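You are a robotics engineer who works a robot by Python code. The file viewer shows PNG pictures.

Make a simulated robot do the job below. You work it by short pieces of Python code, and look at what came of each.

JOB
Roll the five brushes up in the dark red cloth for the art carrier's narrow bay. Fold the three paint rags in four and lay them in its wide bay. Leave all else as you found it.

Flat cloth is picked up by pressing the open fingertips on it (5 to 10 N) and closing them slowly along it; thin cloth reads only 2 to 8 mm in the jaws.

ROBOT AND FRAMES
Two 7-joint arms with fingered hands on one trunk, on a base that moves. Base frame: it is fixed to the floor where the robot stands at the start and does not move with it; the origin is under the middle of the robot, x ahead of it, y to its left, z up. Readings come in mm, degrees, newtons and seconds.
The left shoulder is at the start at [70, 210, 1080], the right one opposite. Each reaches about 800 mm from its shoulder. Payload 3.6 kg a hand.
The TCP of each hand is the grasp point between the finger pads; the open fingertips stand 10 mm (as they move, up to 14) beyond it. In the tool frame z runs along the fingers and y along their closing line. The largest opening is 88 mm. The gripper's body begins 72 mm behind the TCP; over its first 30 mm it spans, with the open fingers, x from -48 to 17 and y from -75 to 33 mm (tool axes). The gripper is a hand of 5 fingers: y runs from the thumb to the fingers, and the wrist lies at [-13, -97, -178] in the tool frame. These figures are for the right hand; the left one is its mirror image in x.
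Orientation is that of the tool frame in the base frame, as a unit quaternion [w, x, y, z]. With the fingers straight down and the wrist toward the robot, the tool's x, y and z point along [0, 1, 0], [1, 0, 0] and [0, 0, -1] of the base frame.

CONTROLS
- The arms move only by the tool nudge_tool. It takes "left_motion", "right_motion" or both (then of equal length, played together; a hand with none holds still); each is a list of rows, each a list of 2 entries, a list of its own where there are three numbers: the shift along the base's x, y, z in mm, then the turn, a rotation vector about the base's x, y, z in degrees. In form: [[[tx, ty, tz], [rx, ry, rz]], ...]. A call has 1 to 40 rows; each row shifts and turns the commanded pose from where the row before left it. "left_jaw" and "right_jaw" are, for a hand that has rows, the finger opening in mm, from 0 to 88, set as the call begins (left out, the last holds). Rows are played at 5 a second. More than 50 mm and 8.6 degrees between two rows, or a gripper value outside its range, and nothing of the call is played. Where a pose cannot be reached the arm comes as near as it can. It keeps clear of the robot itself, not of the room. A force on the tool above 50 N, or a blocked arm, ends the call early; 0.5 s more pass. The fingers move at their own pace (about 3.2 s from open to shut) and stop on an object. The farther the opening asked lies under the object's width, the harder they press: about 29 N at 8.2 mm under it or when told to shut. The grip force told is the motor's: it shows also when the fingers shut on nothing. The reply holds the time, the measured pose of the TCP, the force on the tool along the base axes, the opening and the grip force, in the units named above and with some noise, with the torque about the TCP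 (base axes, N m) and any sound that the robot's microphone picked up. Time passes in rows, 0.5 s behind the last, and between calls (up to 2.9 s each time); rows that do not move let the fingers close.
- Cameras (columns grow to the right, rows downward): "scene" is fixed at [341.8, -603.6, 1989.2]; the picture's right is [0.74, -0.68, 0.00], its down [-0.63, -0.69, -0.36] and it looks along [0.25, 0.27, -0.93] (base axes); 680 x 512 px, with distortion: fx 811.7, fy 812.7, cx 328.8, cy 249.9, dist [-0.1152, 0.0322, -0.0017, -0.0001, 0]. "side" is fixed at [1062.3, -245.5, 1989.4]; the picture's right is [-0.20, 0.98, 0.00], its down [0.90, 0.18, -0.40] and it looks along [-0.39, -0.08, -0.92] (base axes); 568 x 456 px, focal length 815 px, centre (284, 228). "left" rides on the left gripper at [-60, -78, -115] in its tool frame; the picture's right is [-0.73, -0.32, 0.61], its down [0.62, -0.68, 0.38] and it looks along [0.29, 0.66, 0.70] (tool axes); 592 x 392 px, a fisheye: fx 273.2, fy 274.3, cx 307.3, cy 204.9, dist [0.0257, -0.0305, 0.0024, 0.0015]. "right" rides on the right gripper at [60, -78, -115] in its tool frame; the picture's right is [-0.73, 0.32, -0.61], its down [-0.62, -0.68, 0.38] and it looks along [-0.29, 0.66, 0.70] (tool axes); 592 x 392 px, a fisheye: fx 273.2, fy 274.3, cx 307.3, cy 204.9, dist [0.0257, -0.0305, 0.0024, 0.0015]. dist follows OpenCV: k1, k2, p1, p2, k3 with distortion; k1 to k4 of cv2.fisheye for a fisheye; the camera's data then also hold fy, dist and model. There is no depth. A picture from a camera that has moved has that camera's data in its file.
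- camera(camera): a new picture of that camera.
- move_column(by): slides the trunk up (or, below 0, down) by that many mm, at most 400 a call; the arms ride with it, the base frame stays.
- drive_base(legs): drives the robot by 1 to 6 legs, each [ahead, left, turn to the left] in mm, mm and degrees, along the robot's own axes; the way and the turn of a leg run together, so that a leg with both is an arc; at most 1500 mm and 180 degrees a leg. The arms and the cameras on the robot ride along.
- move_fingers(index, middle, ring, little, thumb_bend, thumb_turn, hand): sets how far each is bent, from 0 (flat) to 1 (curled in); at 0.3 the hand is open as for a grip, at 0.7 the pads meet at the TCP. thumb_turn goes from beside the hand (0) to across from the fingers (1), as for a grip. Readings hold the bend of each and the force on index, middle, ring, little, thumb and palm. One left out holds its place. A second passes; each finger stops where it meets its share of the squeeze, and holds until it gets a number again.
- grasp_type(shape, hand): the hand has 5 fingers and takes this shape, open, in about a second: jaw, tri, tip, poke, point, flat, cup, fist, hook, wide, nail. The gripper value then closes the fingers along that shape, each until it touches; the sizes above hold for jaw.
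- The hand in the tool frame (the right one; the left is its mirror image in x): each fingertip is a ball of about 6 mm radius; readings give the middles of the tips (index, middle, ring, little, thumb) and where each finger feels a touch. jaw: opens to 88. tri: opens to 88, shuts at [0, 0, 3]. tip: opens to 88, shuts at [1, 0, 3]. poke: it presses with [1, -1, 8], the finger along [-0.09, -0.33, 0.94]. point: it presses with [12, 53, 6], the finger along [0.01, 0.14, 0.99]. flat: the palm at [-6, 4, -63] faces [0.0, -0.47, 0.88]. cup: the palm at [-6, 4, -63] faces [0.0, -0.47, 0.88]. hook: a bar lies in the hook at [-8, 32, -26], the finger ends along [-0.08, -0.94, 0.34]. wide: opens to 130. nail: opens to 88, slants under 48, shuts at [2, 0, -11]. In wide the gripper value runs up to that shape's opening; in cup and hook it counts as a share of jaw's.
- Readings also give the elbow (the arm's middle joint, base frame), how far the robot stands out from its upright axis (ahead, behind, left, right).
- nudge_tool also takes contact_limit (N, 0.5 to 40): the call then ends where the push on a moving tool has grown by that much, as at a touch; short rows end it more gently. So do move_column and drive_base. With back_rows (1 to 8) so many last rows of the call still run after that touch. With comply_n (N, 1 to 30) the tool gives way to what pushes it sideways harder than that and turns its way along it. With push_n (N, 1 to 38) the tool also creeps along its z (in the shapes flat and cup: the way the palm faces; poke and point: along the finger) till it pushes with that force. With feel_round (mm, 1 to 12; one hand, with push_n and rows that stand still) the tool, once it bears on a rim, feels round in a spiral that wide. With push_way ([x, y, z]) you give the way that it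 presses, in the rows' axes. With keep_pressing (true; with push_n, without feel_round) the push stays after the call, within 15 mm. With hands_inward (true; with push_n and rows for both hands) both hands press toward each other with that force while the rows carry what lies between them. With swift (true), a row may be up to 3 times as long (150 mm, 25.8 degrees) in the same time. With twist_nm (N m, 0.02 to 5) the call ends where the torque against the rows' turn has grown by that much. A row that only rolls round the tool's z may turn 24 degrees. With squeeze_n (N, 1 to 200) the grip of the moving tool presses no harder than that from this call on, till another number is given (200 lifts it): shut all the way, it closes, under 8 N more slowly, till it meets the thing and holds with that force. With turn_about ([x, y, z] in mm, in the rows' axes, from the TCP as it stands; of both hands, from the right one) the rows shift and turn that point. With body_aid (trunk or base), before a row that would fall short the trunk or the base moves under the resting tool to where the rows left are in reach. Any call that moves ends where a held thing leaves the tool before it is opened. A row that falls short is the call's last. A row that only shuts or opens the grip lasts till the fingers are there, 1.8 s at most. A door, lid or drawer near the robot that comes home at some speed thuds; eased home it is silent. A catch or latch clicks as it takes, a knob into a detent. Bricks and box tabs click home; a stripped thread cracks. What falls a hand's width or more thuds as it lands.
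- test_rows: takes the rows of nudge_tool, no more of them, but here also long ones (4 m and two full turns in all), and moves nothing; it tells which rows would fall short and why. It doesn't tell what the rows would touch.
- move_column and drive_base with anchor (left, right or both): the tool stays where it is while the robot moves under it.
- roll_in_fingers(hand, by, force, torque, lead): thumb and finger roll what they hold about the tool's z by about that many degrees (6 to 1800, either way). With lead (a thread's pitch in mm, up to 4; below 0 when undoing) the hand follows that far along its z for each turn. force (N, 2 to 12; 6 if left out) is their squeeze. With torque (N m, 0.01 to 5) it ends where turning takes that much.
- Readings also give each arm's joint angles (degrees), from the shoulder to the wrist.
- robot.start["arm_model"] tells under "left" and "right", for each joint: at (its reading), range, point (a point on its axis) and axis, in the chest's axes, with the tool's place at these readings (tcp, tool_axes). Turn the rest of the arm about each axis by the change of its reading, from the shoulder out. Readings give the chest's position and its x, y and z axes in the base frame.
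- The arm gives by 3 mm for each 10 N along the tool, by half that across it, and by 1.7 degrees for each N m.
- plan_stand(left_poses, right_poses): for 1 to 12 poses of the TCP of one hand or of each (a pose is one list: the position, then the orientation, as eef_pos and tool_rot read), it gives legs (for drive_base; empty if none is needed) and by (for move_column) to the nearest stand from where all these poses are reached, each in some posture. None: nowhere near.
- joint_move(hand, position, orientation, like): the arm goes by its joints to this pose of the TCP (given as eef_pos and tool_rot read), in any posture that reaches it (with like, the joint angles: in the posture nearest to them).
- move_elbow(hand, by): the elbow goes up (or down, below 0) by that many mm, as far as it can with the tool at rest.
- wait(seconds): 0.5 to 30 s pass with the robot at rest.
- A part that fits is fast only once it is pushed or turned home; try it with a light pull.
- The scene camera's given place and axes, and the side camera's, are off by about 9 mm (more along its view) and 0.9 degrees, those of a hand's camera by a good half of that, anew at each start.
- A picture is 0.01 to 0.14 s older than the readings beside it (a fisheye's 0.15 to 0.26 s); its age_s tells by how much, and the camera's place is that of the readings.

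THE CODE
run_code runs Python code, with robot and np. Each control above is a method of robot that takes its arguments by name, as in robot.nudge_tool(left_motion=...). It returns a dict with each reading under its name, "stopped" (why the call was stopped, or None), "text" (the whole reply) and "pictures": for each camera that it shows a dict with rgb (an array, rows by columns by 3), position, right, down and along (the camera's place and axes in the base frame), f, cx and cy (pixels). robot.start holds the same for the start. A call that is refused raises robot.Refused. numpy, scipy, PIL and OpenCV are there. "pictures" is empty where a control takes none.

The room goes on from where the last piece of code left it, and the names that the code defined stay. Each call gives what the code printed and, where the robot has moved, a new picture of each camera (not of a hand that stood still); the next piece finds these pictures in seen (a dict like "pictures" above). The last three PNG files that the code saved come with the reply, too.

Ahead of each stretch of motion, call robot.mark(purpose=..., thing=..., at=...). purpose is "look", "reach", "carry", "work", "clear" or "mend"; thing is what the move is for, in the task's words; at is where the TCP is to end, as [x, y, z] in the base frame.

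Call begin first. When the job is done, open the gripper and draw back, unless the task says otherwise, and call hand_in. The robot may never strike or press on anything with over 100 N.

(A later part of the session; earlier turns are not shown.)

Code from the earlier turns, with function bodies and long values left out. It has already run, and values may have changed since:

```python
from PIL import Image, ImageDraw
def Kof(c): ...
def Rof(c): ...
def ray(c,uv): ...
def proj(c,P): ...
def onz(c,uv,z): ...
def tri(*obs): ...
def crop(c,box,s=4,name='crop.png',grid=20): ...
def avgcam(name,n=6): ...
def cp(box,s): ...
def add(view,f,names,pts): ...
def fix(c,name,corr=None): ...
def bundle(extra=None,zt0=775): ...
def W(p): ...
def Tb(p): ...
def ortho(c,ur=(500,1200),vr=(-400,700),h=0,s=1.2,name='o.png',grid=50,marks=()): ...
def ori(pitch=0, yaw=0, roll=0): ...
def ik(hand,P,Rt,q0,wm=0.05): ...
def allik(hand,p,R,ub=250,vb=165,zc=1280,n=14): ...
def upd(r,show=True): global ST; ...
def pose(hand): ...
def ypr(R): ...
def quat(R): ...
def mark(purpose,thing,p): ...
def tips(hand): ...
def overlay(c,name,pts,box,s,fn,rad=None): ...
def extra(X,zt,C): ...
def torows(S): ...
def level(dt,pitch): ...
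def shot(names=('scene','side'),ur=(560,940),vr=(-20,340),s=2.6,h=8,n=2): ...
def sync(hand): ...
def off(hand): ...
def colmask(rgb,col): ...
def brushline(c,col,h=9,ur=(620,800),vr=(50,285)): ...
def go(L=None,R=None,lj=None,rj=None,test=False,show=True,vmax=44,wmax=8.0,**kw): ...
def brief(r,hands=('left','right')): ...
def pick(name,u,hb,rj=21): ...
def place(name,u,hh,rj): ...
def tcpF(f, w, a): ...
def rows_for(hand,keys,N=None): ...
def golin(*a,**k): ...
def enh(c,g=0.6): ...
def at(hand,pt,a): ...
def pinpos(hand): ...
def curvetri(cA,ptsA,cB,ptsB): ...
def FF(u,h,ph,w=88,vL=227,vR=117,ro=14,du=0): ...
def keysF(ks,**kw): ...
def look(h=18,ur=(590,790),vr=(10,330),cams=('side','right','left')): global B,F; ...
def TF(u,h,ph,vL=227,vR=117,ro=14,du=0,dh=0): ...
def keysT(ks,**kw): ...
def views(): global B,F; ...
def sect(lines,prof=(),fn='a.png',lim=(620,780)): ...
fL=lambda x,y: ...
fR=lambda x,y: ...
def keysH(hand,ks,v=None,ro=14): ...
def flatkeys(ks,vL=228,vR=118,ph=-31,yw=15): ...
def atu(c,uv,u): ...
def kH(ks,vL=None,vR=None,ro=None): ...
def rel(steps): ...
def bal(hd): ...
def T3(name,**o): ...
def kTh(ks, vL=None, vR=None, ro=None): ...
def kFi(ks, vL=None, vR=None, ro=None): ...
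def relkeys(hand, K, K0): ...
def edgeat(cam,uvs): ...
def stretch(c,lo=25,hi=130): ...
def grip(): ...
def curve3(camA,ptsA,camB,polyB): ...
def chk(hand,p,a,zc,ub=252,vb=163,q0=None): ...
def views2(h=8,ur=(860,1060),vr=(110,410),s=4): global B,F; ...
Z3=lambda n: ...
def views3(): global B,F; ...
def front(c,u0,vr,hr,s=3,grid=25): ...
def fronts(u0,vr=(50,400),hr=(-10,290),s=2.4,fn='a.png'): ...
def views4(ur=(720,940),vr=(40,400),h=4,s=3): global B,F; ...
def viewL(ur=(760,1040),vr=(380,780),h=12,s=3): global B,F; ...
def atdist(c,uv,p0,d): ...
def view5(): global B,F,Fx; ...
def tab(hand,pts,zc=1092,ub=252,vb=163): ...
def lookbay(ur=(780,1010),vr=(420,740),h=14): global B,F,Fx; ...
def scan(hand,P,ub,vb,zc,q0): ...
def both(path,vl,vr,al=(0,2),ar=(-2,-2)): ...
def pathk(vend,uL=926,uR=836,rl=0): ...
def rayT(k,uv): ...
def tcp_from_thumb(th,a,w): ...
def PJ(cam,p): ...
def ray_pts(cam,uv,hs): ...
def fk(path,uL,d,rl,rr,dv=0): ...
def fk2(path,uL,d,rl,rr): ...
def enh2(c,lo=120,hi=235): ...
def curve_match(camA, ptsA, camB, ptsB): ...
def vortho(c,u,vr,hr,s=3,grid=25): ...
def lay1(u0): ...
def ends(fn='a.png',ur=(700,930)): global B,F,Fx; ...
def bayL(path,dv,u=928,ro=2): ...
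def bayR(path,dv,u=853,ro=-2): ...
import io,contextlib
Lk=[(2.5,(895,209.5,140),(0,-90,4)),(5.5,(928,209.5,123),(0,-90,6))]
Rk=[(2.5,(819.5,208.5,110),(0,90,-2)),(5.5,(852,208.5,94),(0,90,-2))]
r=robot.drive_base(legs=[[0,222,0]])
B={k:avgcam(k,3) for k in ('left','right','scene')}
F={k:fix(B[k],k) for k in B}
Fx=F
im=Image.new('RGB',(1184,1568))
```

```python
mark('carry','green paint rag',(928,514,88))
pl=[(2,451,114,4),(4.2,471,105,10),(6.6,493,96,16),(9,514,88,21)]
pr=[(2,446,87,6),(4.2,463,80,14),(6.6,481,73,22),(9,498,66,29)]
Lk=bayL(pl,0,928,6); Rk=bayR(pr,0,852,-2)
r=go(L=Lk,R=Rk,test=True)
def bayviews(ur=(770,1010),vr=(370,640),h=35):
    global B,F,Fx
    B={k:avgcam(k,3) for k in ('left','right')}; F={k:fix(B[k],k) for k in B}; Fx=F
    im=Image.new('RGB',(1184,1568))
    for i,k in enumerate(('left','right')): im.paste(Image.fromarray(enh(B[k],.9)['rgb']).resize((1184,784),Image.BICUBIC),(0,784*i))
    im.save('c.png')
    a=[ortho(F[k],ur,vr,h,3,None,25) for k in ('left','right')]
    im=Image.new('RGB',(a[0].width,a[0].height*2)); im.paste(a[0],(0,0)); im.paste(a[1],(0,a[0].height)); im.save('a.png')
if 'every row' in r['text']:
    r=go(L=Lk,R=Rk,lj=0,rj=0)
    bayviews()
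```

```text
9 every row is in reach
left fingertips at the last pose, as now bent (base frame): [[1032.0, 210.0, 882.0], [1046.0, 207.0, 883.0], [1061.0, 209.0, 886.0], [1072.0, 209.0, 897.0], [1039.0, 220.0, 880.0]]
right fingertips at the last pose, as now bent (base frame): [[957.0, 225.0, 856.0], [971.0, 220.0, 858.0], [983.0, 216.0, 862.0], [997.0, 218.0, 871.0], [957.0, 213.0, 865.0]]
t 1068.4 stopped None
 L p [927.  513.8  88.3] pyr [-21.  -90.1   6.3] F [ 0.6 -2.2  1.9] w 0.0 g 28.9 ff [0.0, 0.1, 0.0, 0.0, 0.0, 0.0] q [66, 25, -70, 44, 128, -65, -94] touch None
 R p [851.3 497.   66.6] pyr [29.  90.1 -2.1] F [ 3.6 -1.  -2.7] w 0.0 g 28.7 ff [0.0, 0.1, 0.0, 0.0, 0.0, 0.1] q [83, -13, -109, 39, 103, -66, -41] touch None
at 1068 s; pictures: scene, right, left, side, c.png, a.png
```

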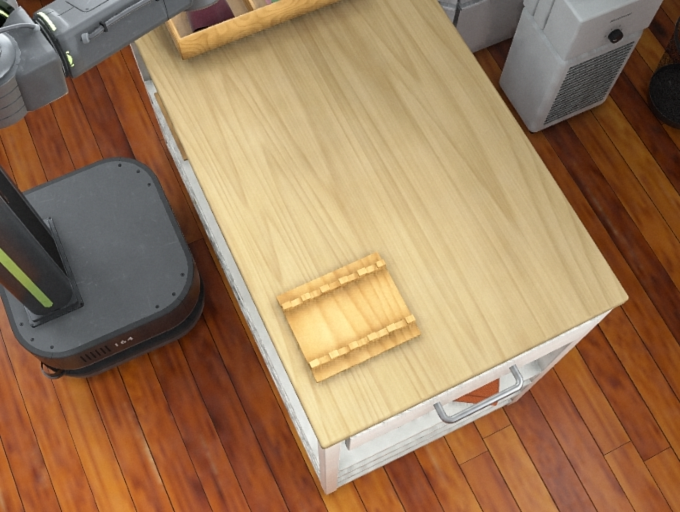

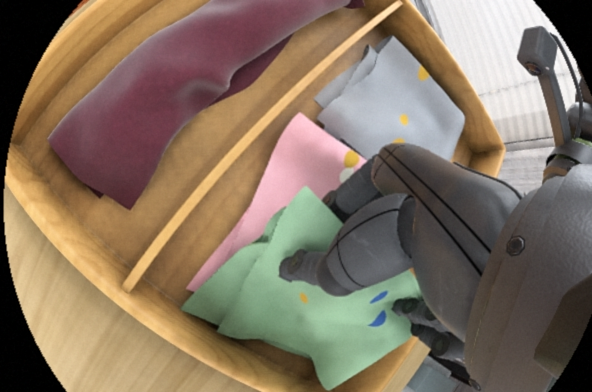

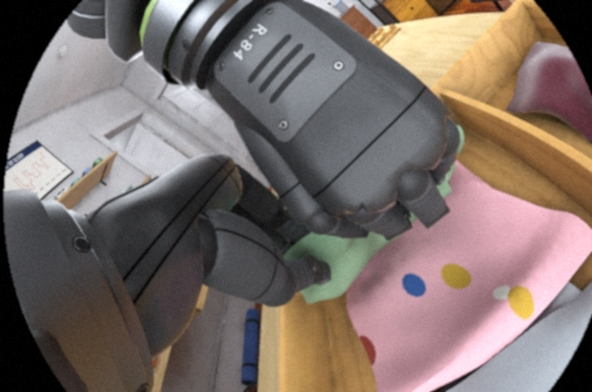

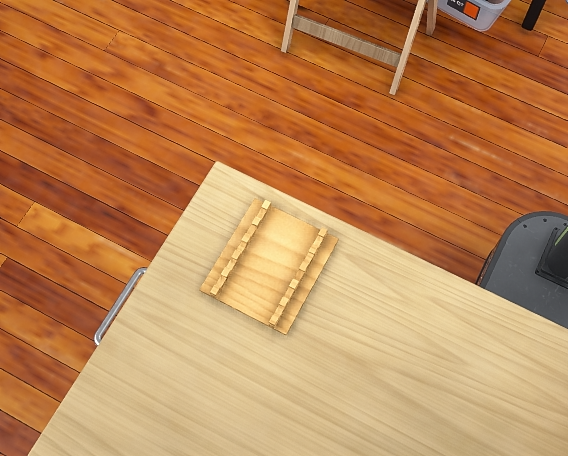

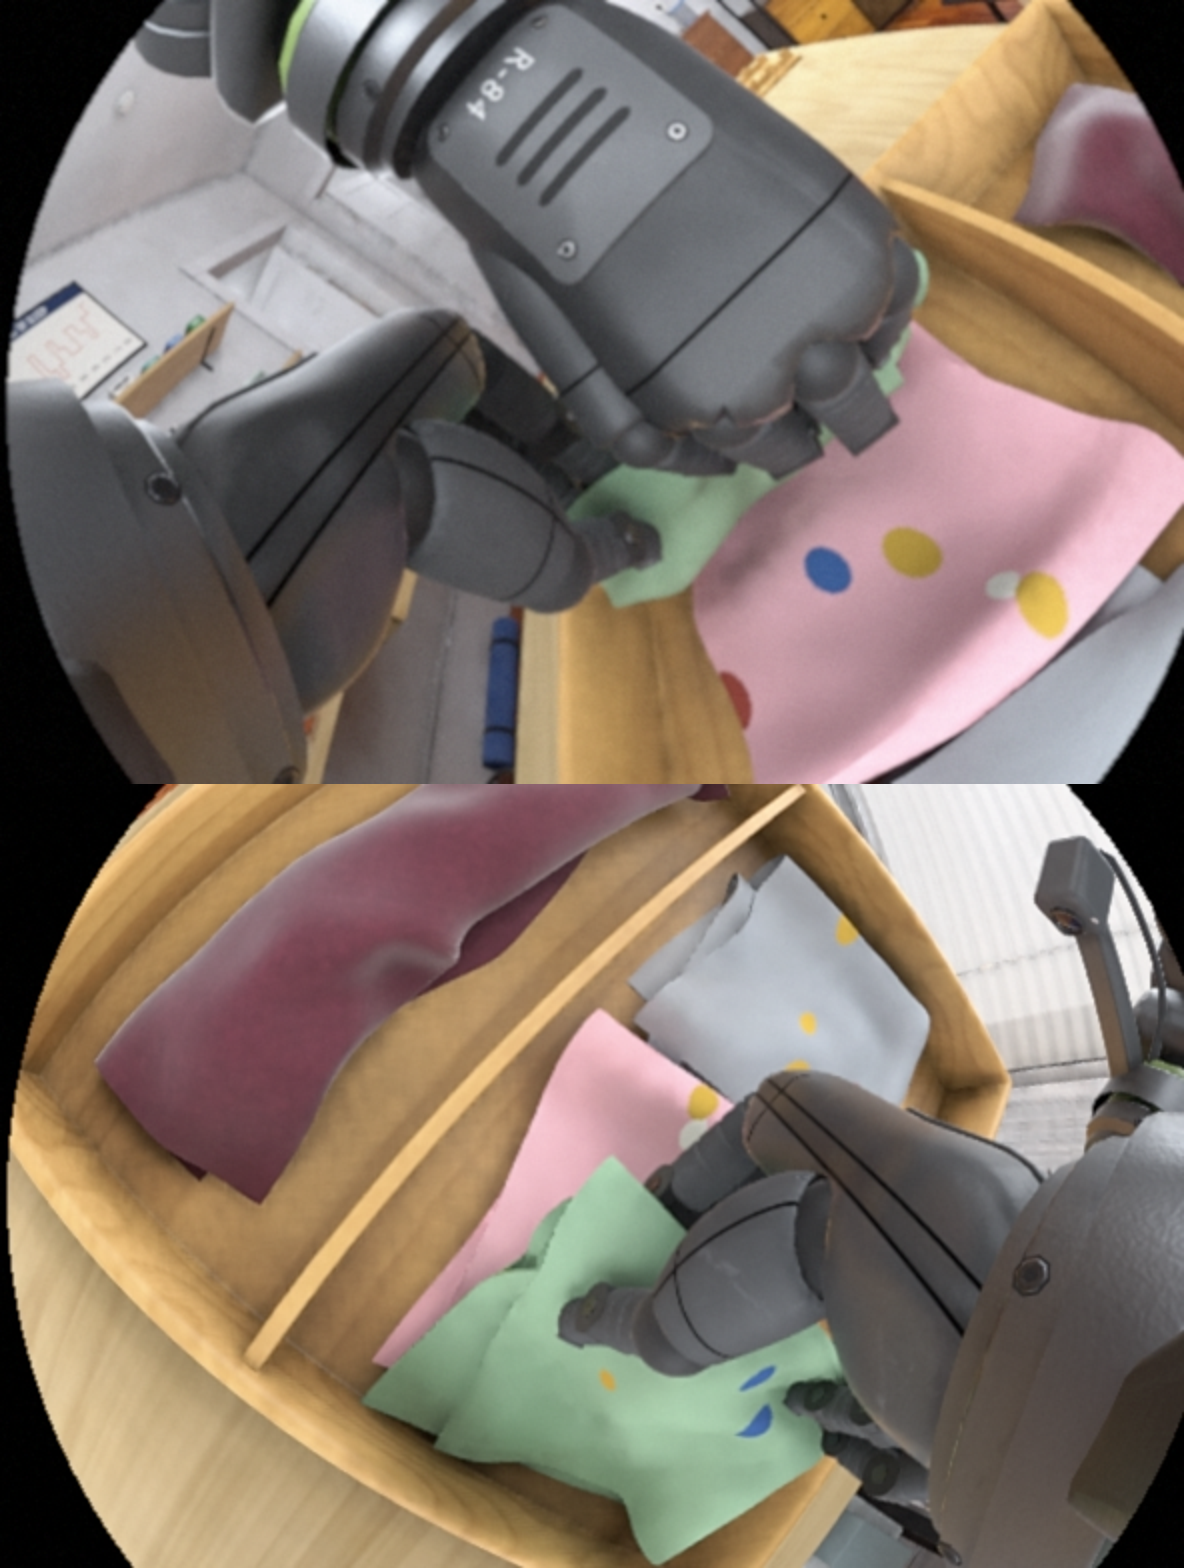

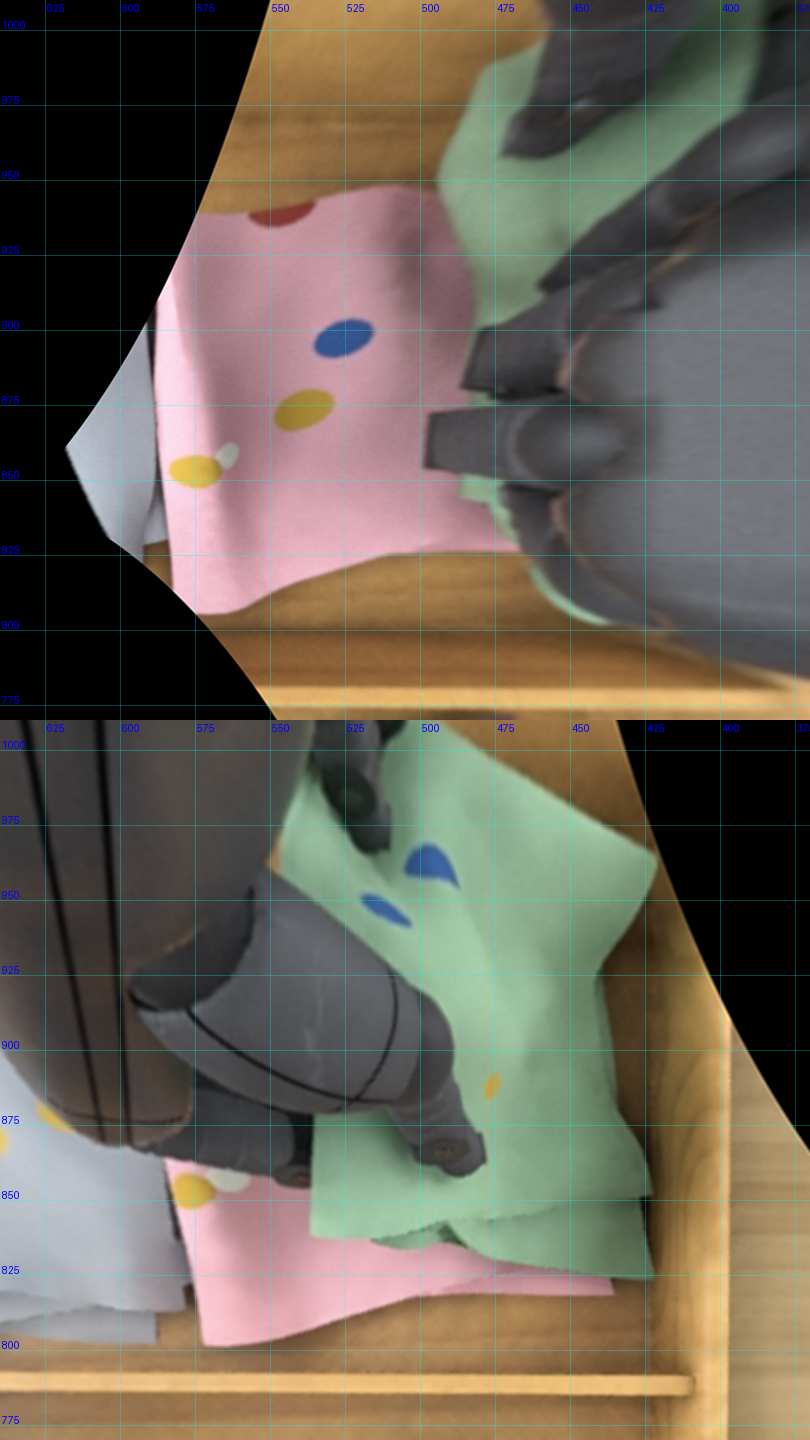

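```python
crop(enh2(B['right'],40,220),(170,230,440,392),5,'b.png',20)
crop(enh2(B['left'],40,220),(270,150,490,350),5,'c.png',20)
print('top crease corner',ray_pts('right',(328,389),[25,35,45,55,65]).tolist())
print('near corner inner',ray_pts('right',(182,309),[20,25,30,35,45]).tolist())
print('near corner top',ray_pts('right',(217,331),[25,35,45]).tolist())
print('lower flank crease edge',ray_pts('left',(346,292),[25,35,45,55,65]).tolist(), ray_pts('left',(308,303),[45,55,65,75]).tolist())
T3('pink blue',left=(414,285),right=(0,0)) if False else None
```

```text
top crease corner [[973.0, 418.0, 25.0], [963.0, 421.0, 35.0], [952.0, 425.0, 45.0], [942.0, 428.0, 55.0], [932.0, 432.0, 65.0]]
near corner inner [[826.0, 417.0, 20.0], [825.0, 418.0, 25.0], [824.0, 420.0, 30.0], [823.0, 422.0, 35.0], [820.0, 425.0, 45.0]]
near corner top [[854.0, 419.0, 25.0], [850.0, 422.0, 35.0], [847.0, 426.0, 45.0]]
lower flank crease edge [[952.0, 483.0, 25.0], [945.0, 493.0, 35.0], [937.0, 503.0, 45.0], [930.0, 514.0, 55.0], [923.0, 524.0, 65.0]] [[975.0, 488.0, 45.0], [965.0, 500.0, 55.0], [955.0, 511.0, 65.0], [944.0, 522.0, 75.0]]
at 1068 s; pictures: b.png, c.png
```

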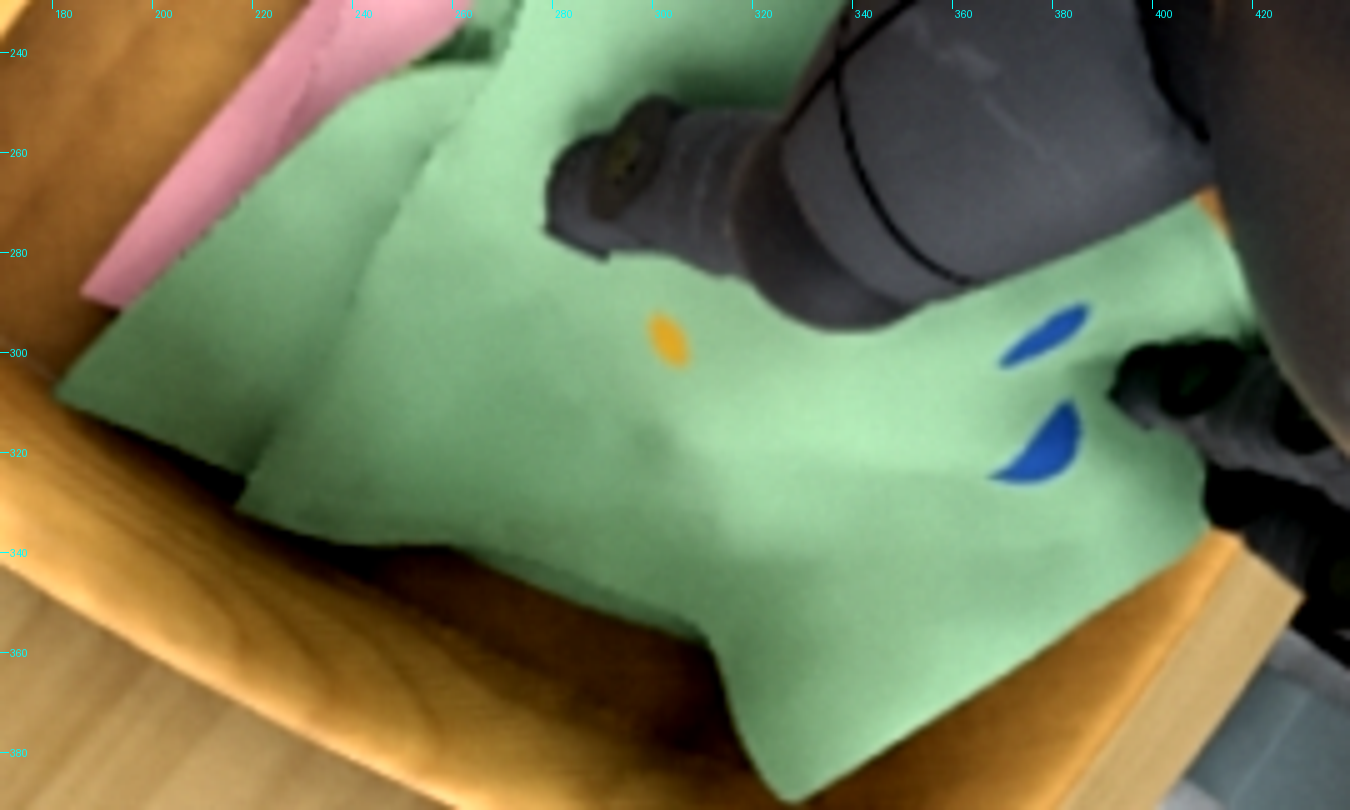

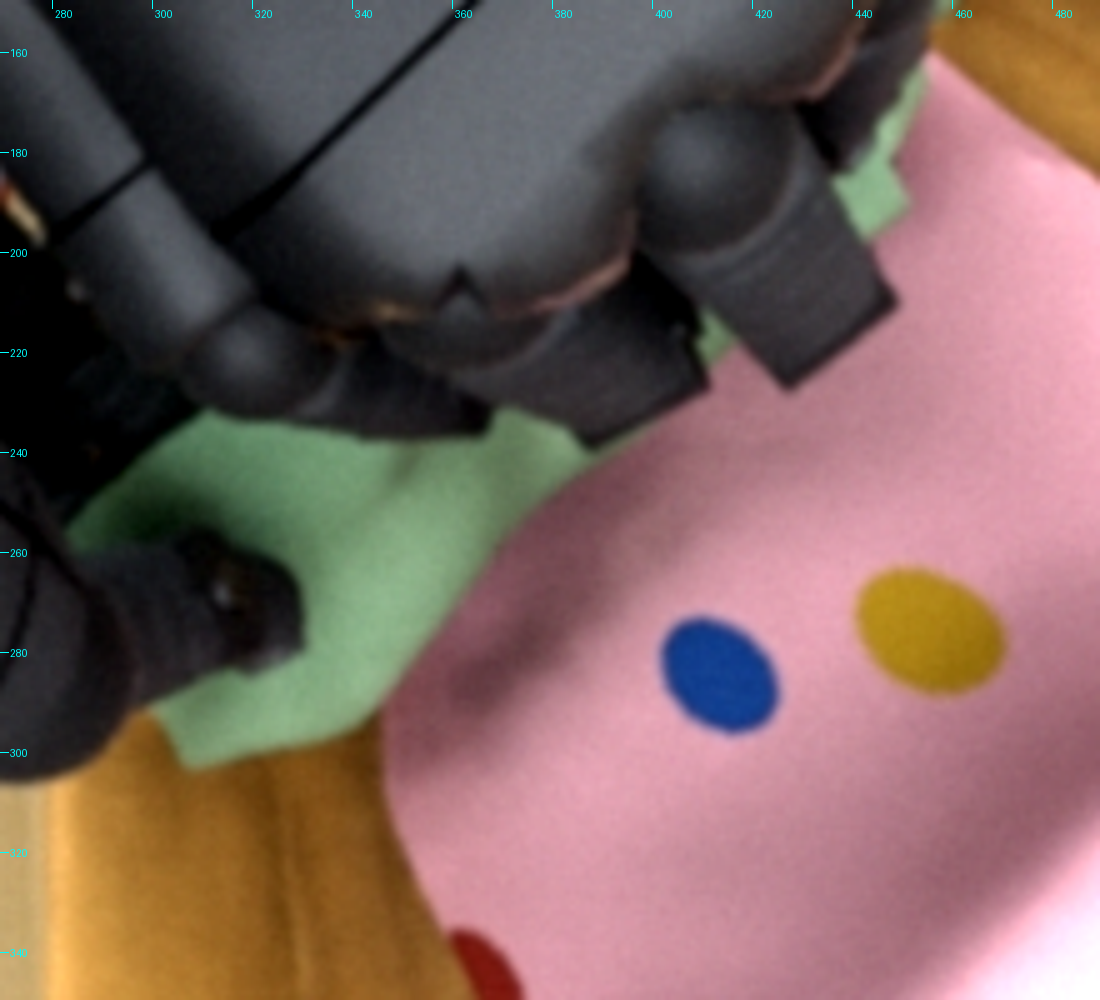

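```python
mark('carry','green paint rag',(928,531,60))
LkA=bayL([(3,520,77,21)],0,928,6); RkA=bayR([(3,502,55,30)],0,852,-2)
LkB=bayL([(1.5,521,76,21),(4,525,70,21),(7,529,63,21),(9,531,59,21)],0,928,6)
RkB=bayR([(1.5,504,59,30),(4,515,71,28),(7,534,88,23),(9,548,100,18)],0,852,-2)
r=go(L=LkA+[(n+3,p,a) for n,p,a in LkB],R=RkA+[(n+3,p,a) for n,p,a in RkB],test=True)
if 'every row' in r['text']:
    r=go(L=LkA,R=RkA,lj=0,rj=0)
    r=go(L=LkB,R=RkB,lj=0,rj=30)
    bayviews()
```

```text
12 every row is in reach
left fingertips at the last pose, as now bent (base frame): [[1036.0, 225.0, 853.0], [1053.0, 224.0, 854.0], [1066.0, 225.0, 857.0], [1077.0, 225.0, 868.0], [1044.0, 236.0, 851.0]]
right fingertips at the last pose, as now bent (base frame): [[972.0, 273.0, 891.0], [985.0, 268.0, 892.0], [998.0, 263.0, 896.0], [1011.0, 264.0, 906.0], [971.0, 258.0, 897.0]]
t 1069.6 stopped None
 L p [927.1 520.1  76.8] pyr [-21.1 -90.    6.3] F [ 0.3 -2.9  1.5] w 0.0 g 29.0 ff [0.1, 0.1, 0.0, 0.1, 0.0, 0.0] q [64, 24, -70, 40, 128, -66, -97] touch None
 R p [851.8 501.8  55.1] pyr [29.7 90.2 -2. ] F [ 2. -1. -2.] w 0.0 g 29.0 ff [0.0, 0.0, 0.0, 0.1, 0.1, 0.1] q [78, -16, -102, 33, 95, -69, -43] touch None
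t 1071.9 stopped None
 L p [927.6 530.5  58.9] pyr [-20.9 -90.    5.9] F [ 0.3 -1.9  1. ] w 0.0 g 29.2 ff [0.1, 0.0, 0.0, 0.0, 0.0, 0.0] q [64, 21, -68, 33, 128, -69, -101] touch None
 R p [851.5 547.4 100.8] pyr [18.2 90.3 -2. ] F [ 0.9 -1.7 -1.2] w 29.3 g 0.0 ff [0.0, 0.0, 0.0, 0.0, 0.0, 0.0] q [81, -14, -95, 38, 98, -65, -42] touch None
at 1072 s; pictures: scene, right, left, side, c.png, a.png
```

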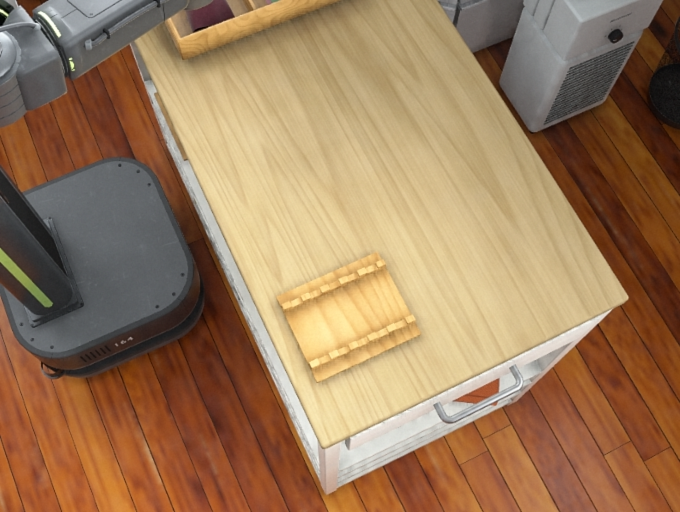

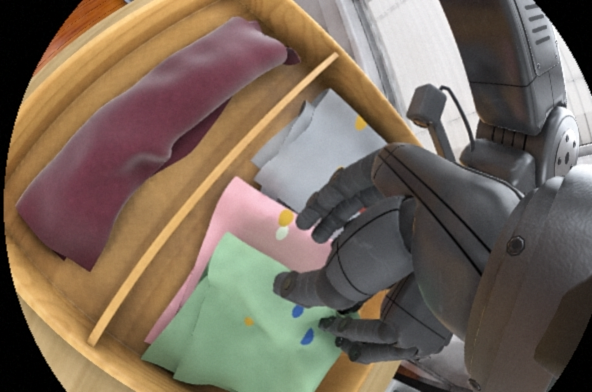

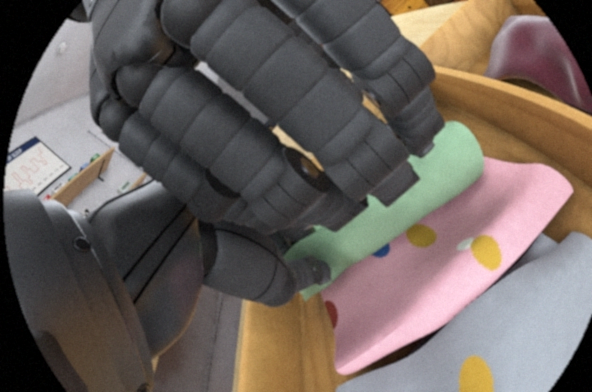

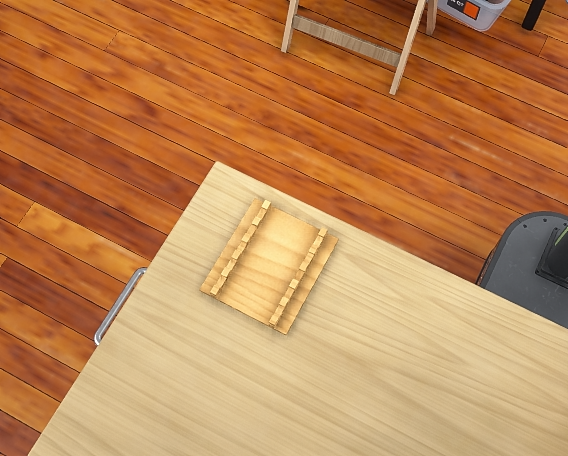

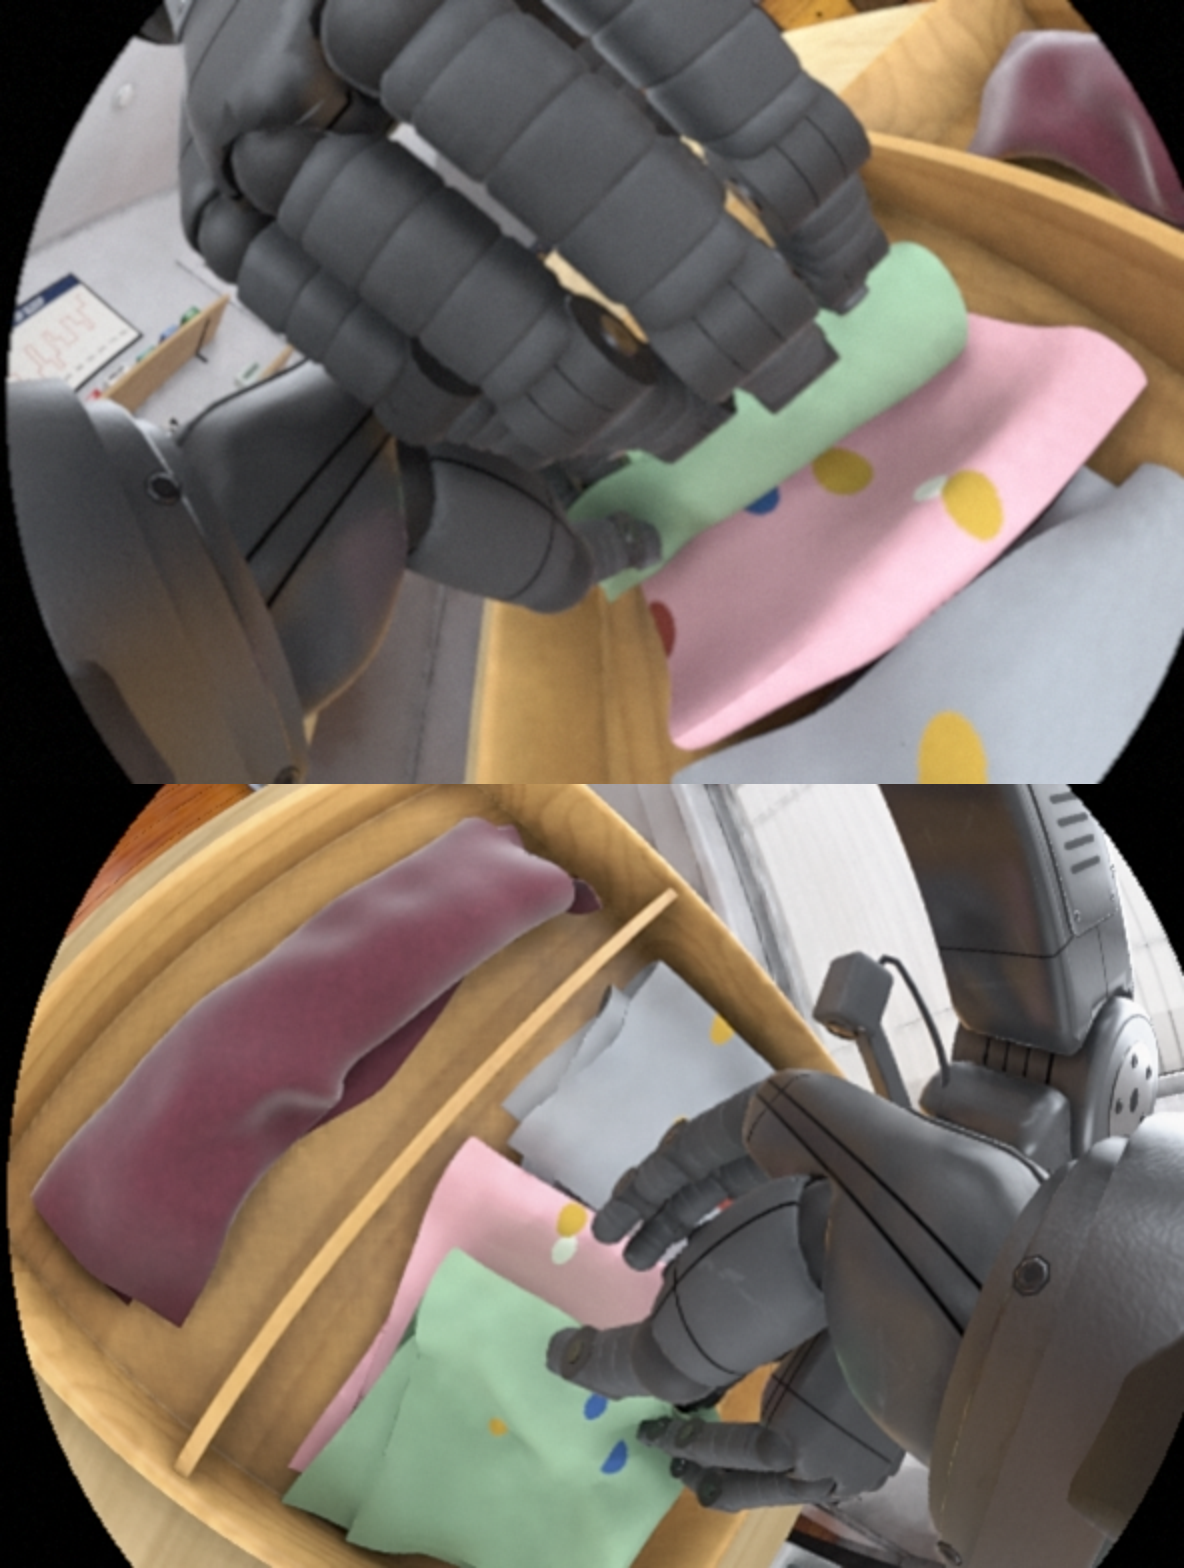

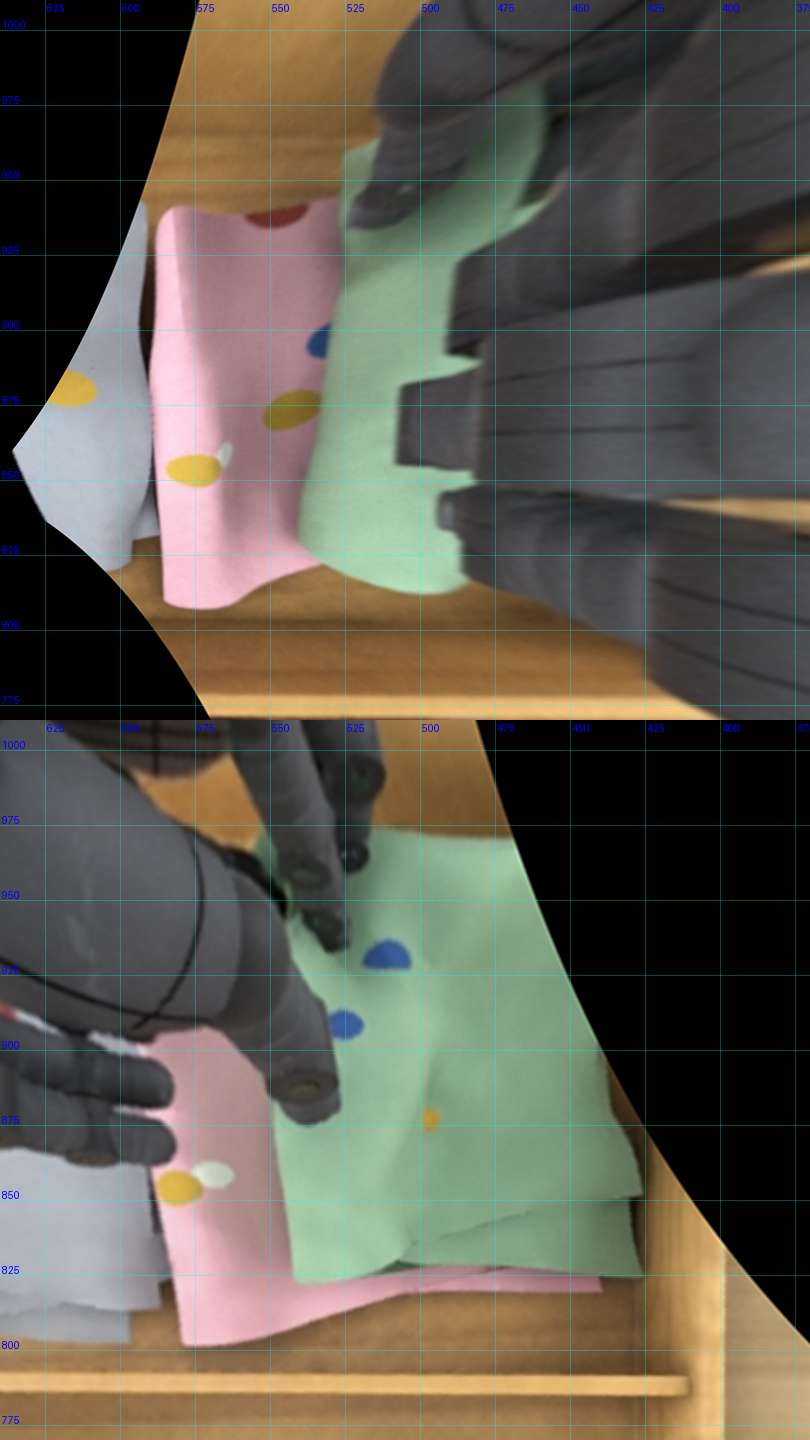

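```python
crop(enh2(B['right'],40,220),(130,200,370,392),5,'b.png',20)
crop(enh2(B['left'],40,220),(280,100,520,310),5,'c.png',20)
T3('roll top near end',left=(452,121),right=(226,233))
curve_match('left',[(452,121),(470,131),(482,150),(484,168)],'right',[(228,232),(220,240),(212,252),(208,270),(206,285)]);
```

```text
roll top near end [819.5 534.2  65.2] [3.9, 3.9]
(452, 121) [819. 518.  56.] 0.2
(470, 131) [818. 531.  53.] 0.8
(482, 150) [820. 539.  46.] 0.6
(484, 168) [822. 529.  27.] 0.1
at 1072 s; pictures: b.png, c.png
```

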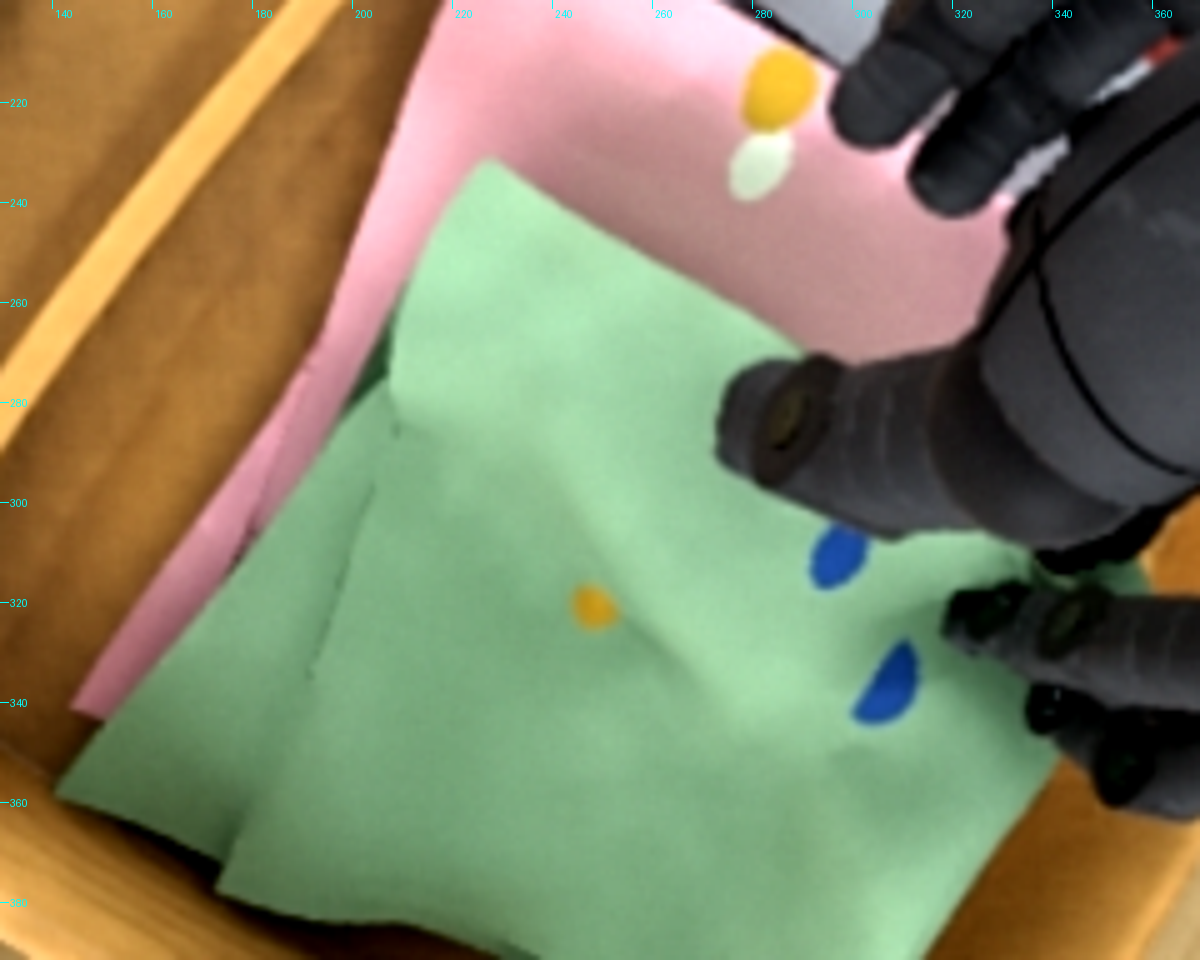

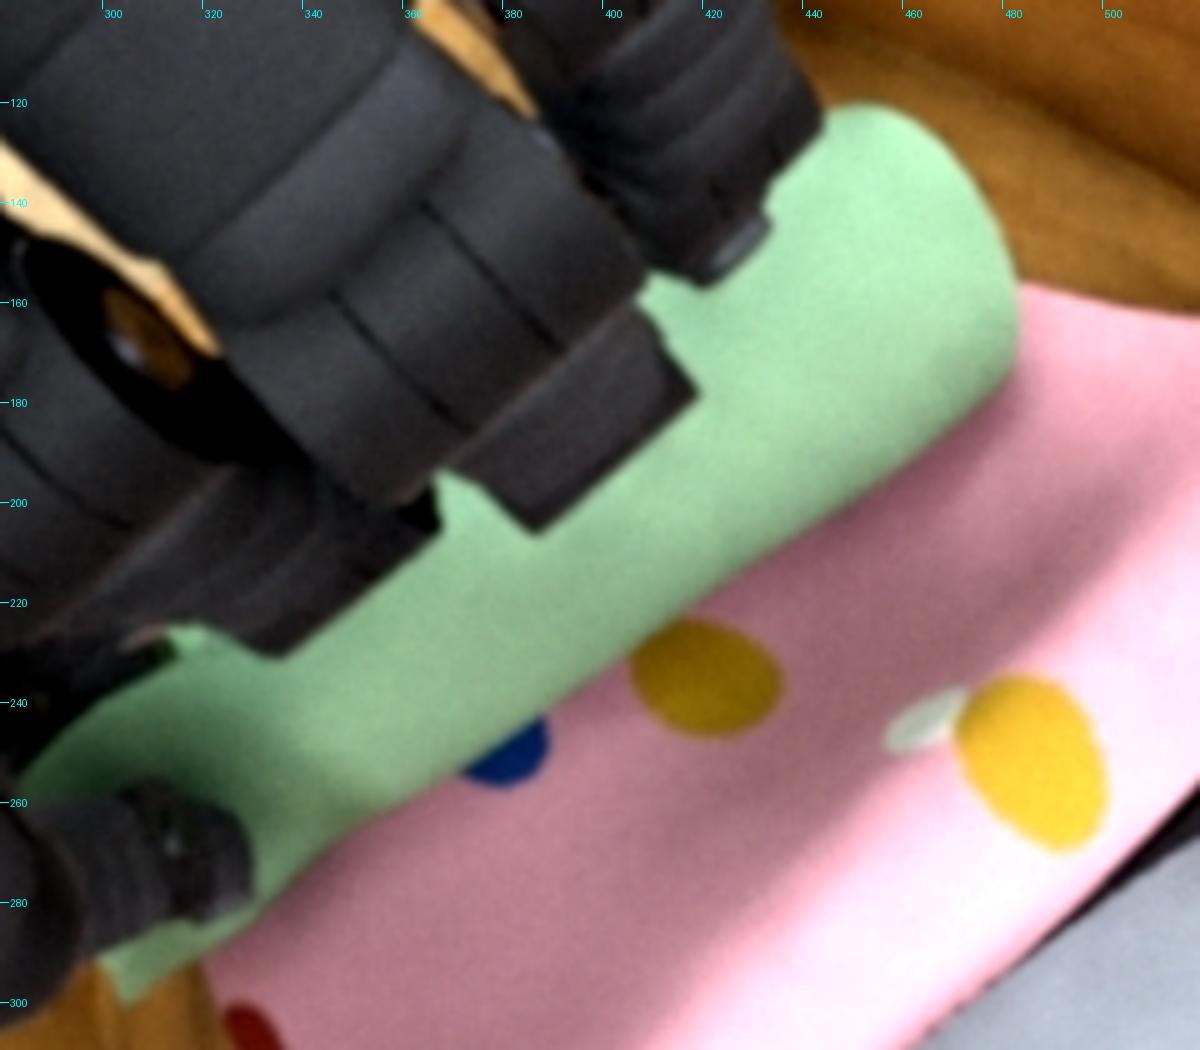

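```python
mark('clear','green paint rag',(928,560,96))
LkC=bayL([(1,531,59,21),(3,540,58,20),(5,551,60,17),(7,559,72,13),(9.5,562,97,8)],0,928,6)
RkC=bayR([(5,546,102,14),(9.5,540,104,8)],0,850,-2)
r=go(L=LkC,R=RkC,test=True)
if 'every row' in r['text']:
    r=go(L=LkC,R=RkC,lj=28,rj=29)
    bayviews()
```

```text
10 every row is in reach
left fingertips at the last pose, as now bent (base frame): [[1046.0, 256.0, 889.0], [1062.0, 254.0, 891.0], [1075.0, 254.0, 896.0], [1086.0, 252.0, 907.0], [1053.0, 267.0, 890.0]]
right fingertips at the last pose, as now bent (base frame): [[973.0, 283.0, 894.0], [986.0, 279.0, 895.0], [1000.0, 276.0, 898.0], [1012.0, 275.0, 908.0], [965.0, 241.0, 900.0]]
t 1074.4 stopped None
 L p [927.  561.9  97.2] pyr [ -8.  -90.    6.1] F [ 1.5 -0.5  0.1] w 29.5 g 0.1 ff [0.0, 0.1, 0.1, 0.0, 0.1, 0.0] q [72, 30, -78, 49, 121, -66, -86] touch None
 R p [848.9 539.3 104.2] pyr [ 8.3 90.  -2.1] F [ 1.3 -0.4 -0.6] w 28.8 g 0.0 ff [0.0, 0.1, 0.1, 0.1, 0.1, 0.1] q [79, -3, -92, 53, 98, -58, -40] touch None
at 1074 s; pictures: scene, right, left, side, c.png, a.png
```

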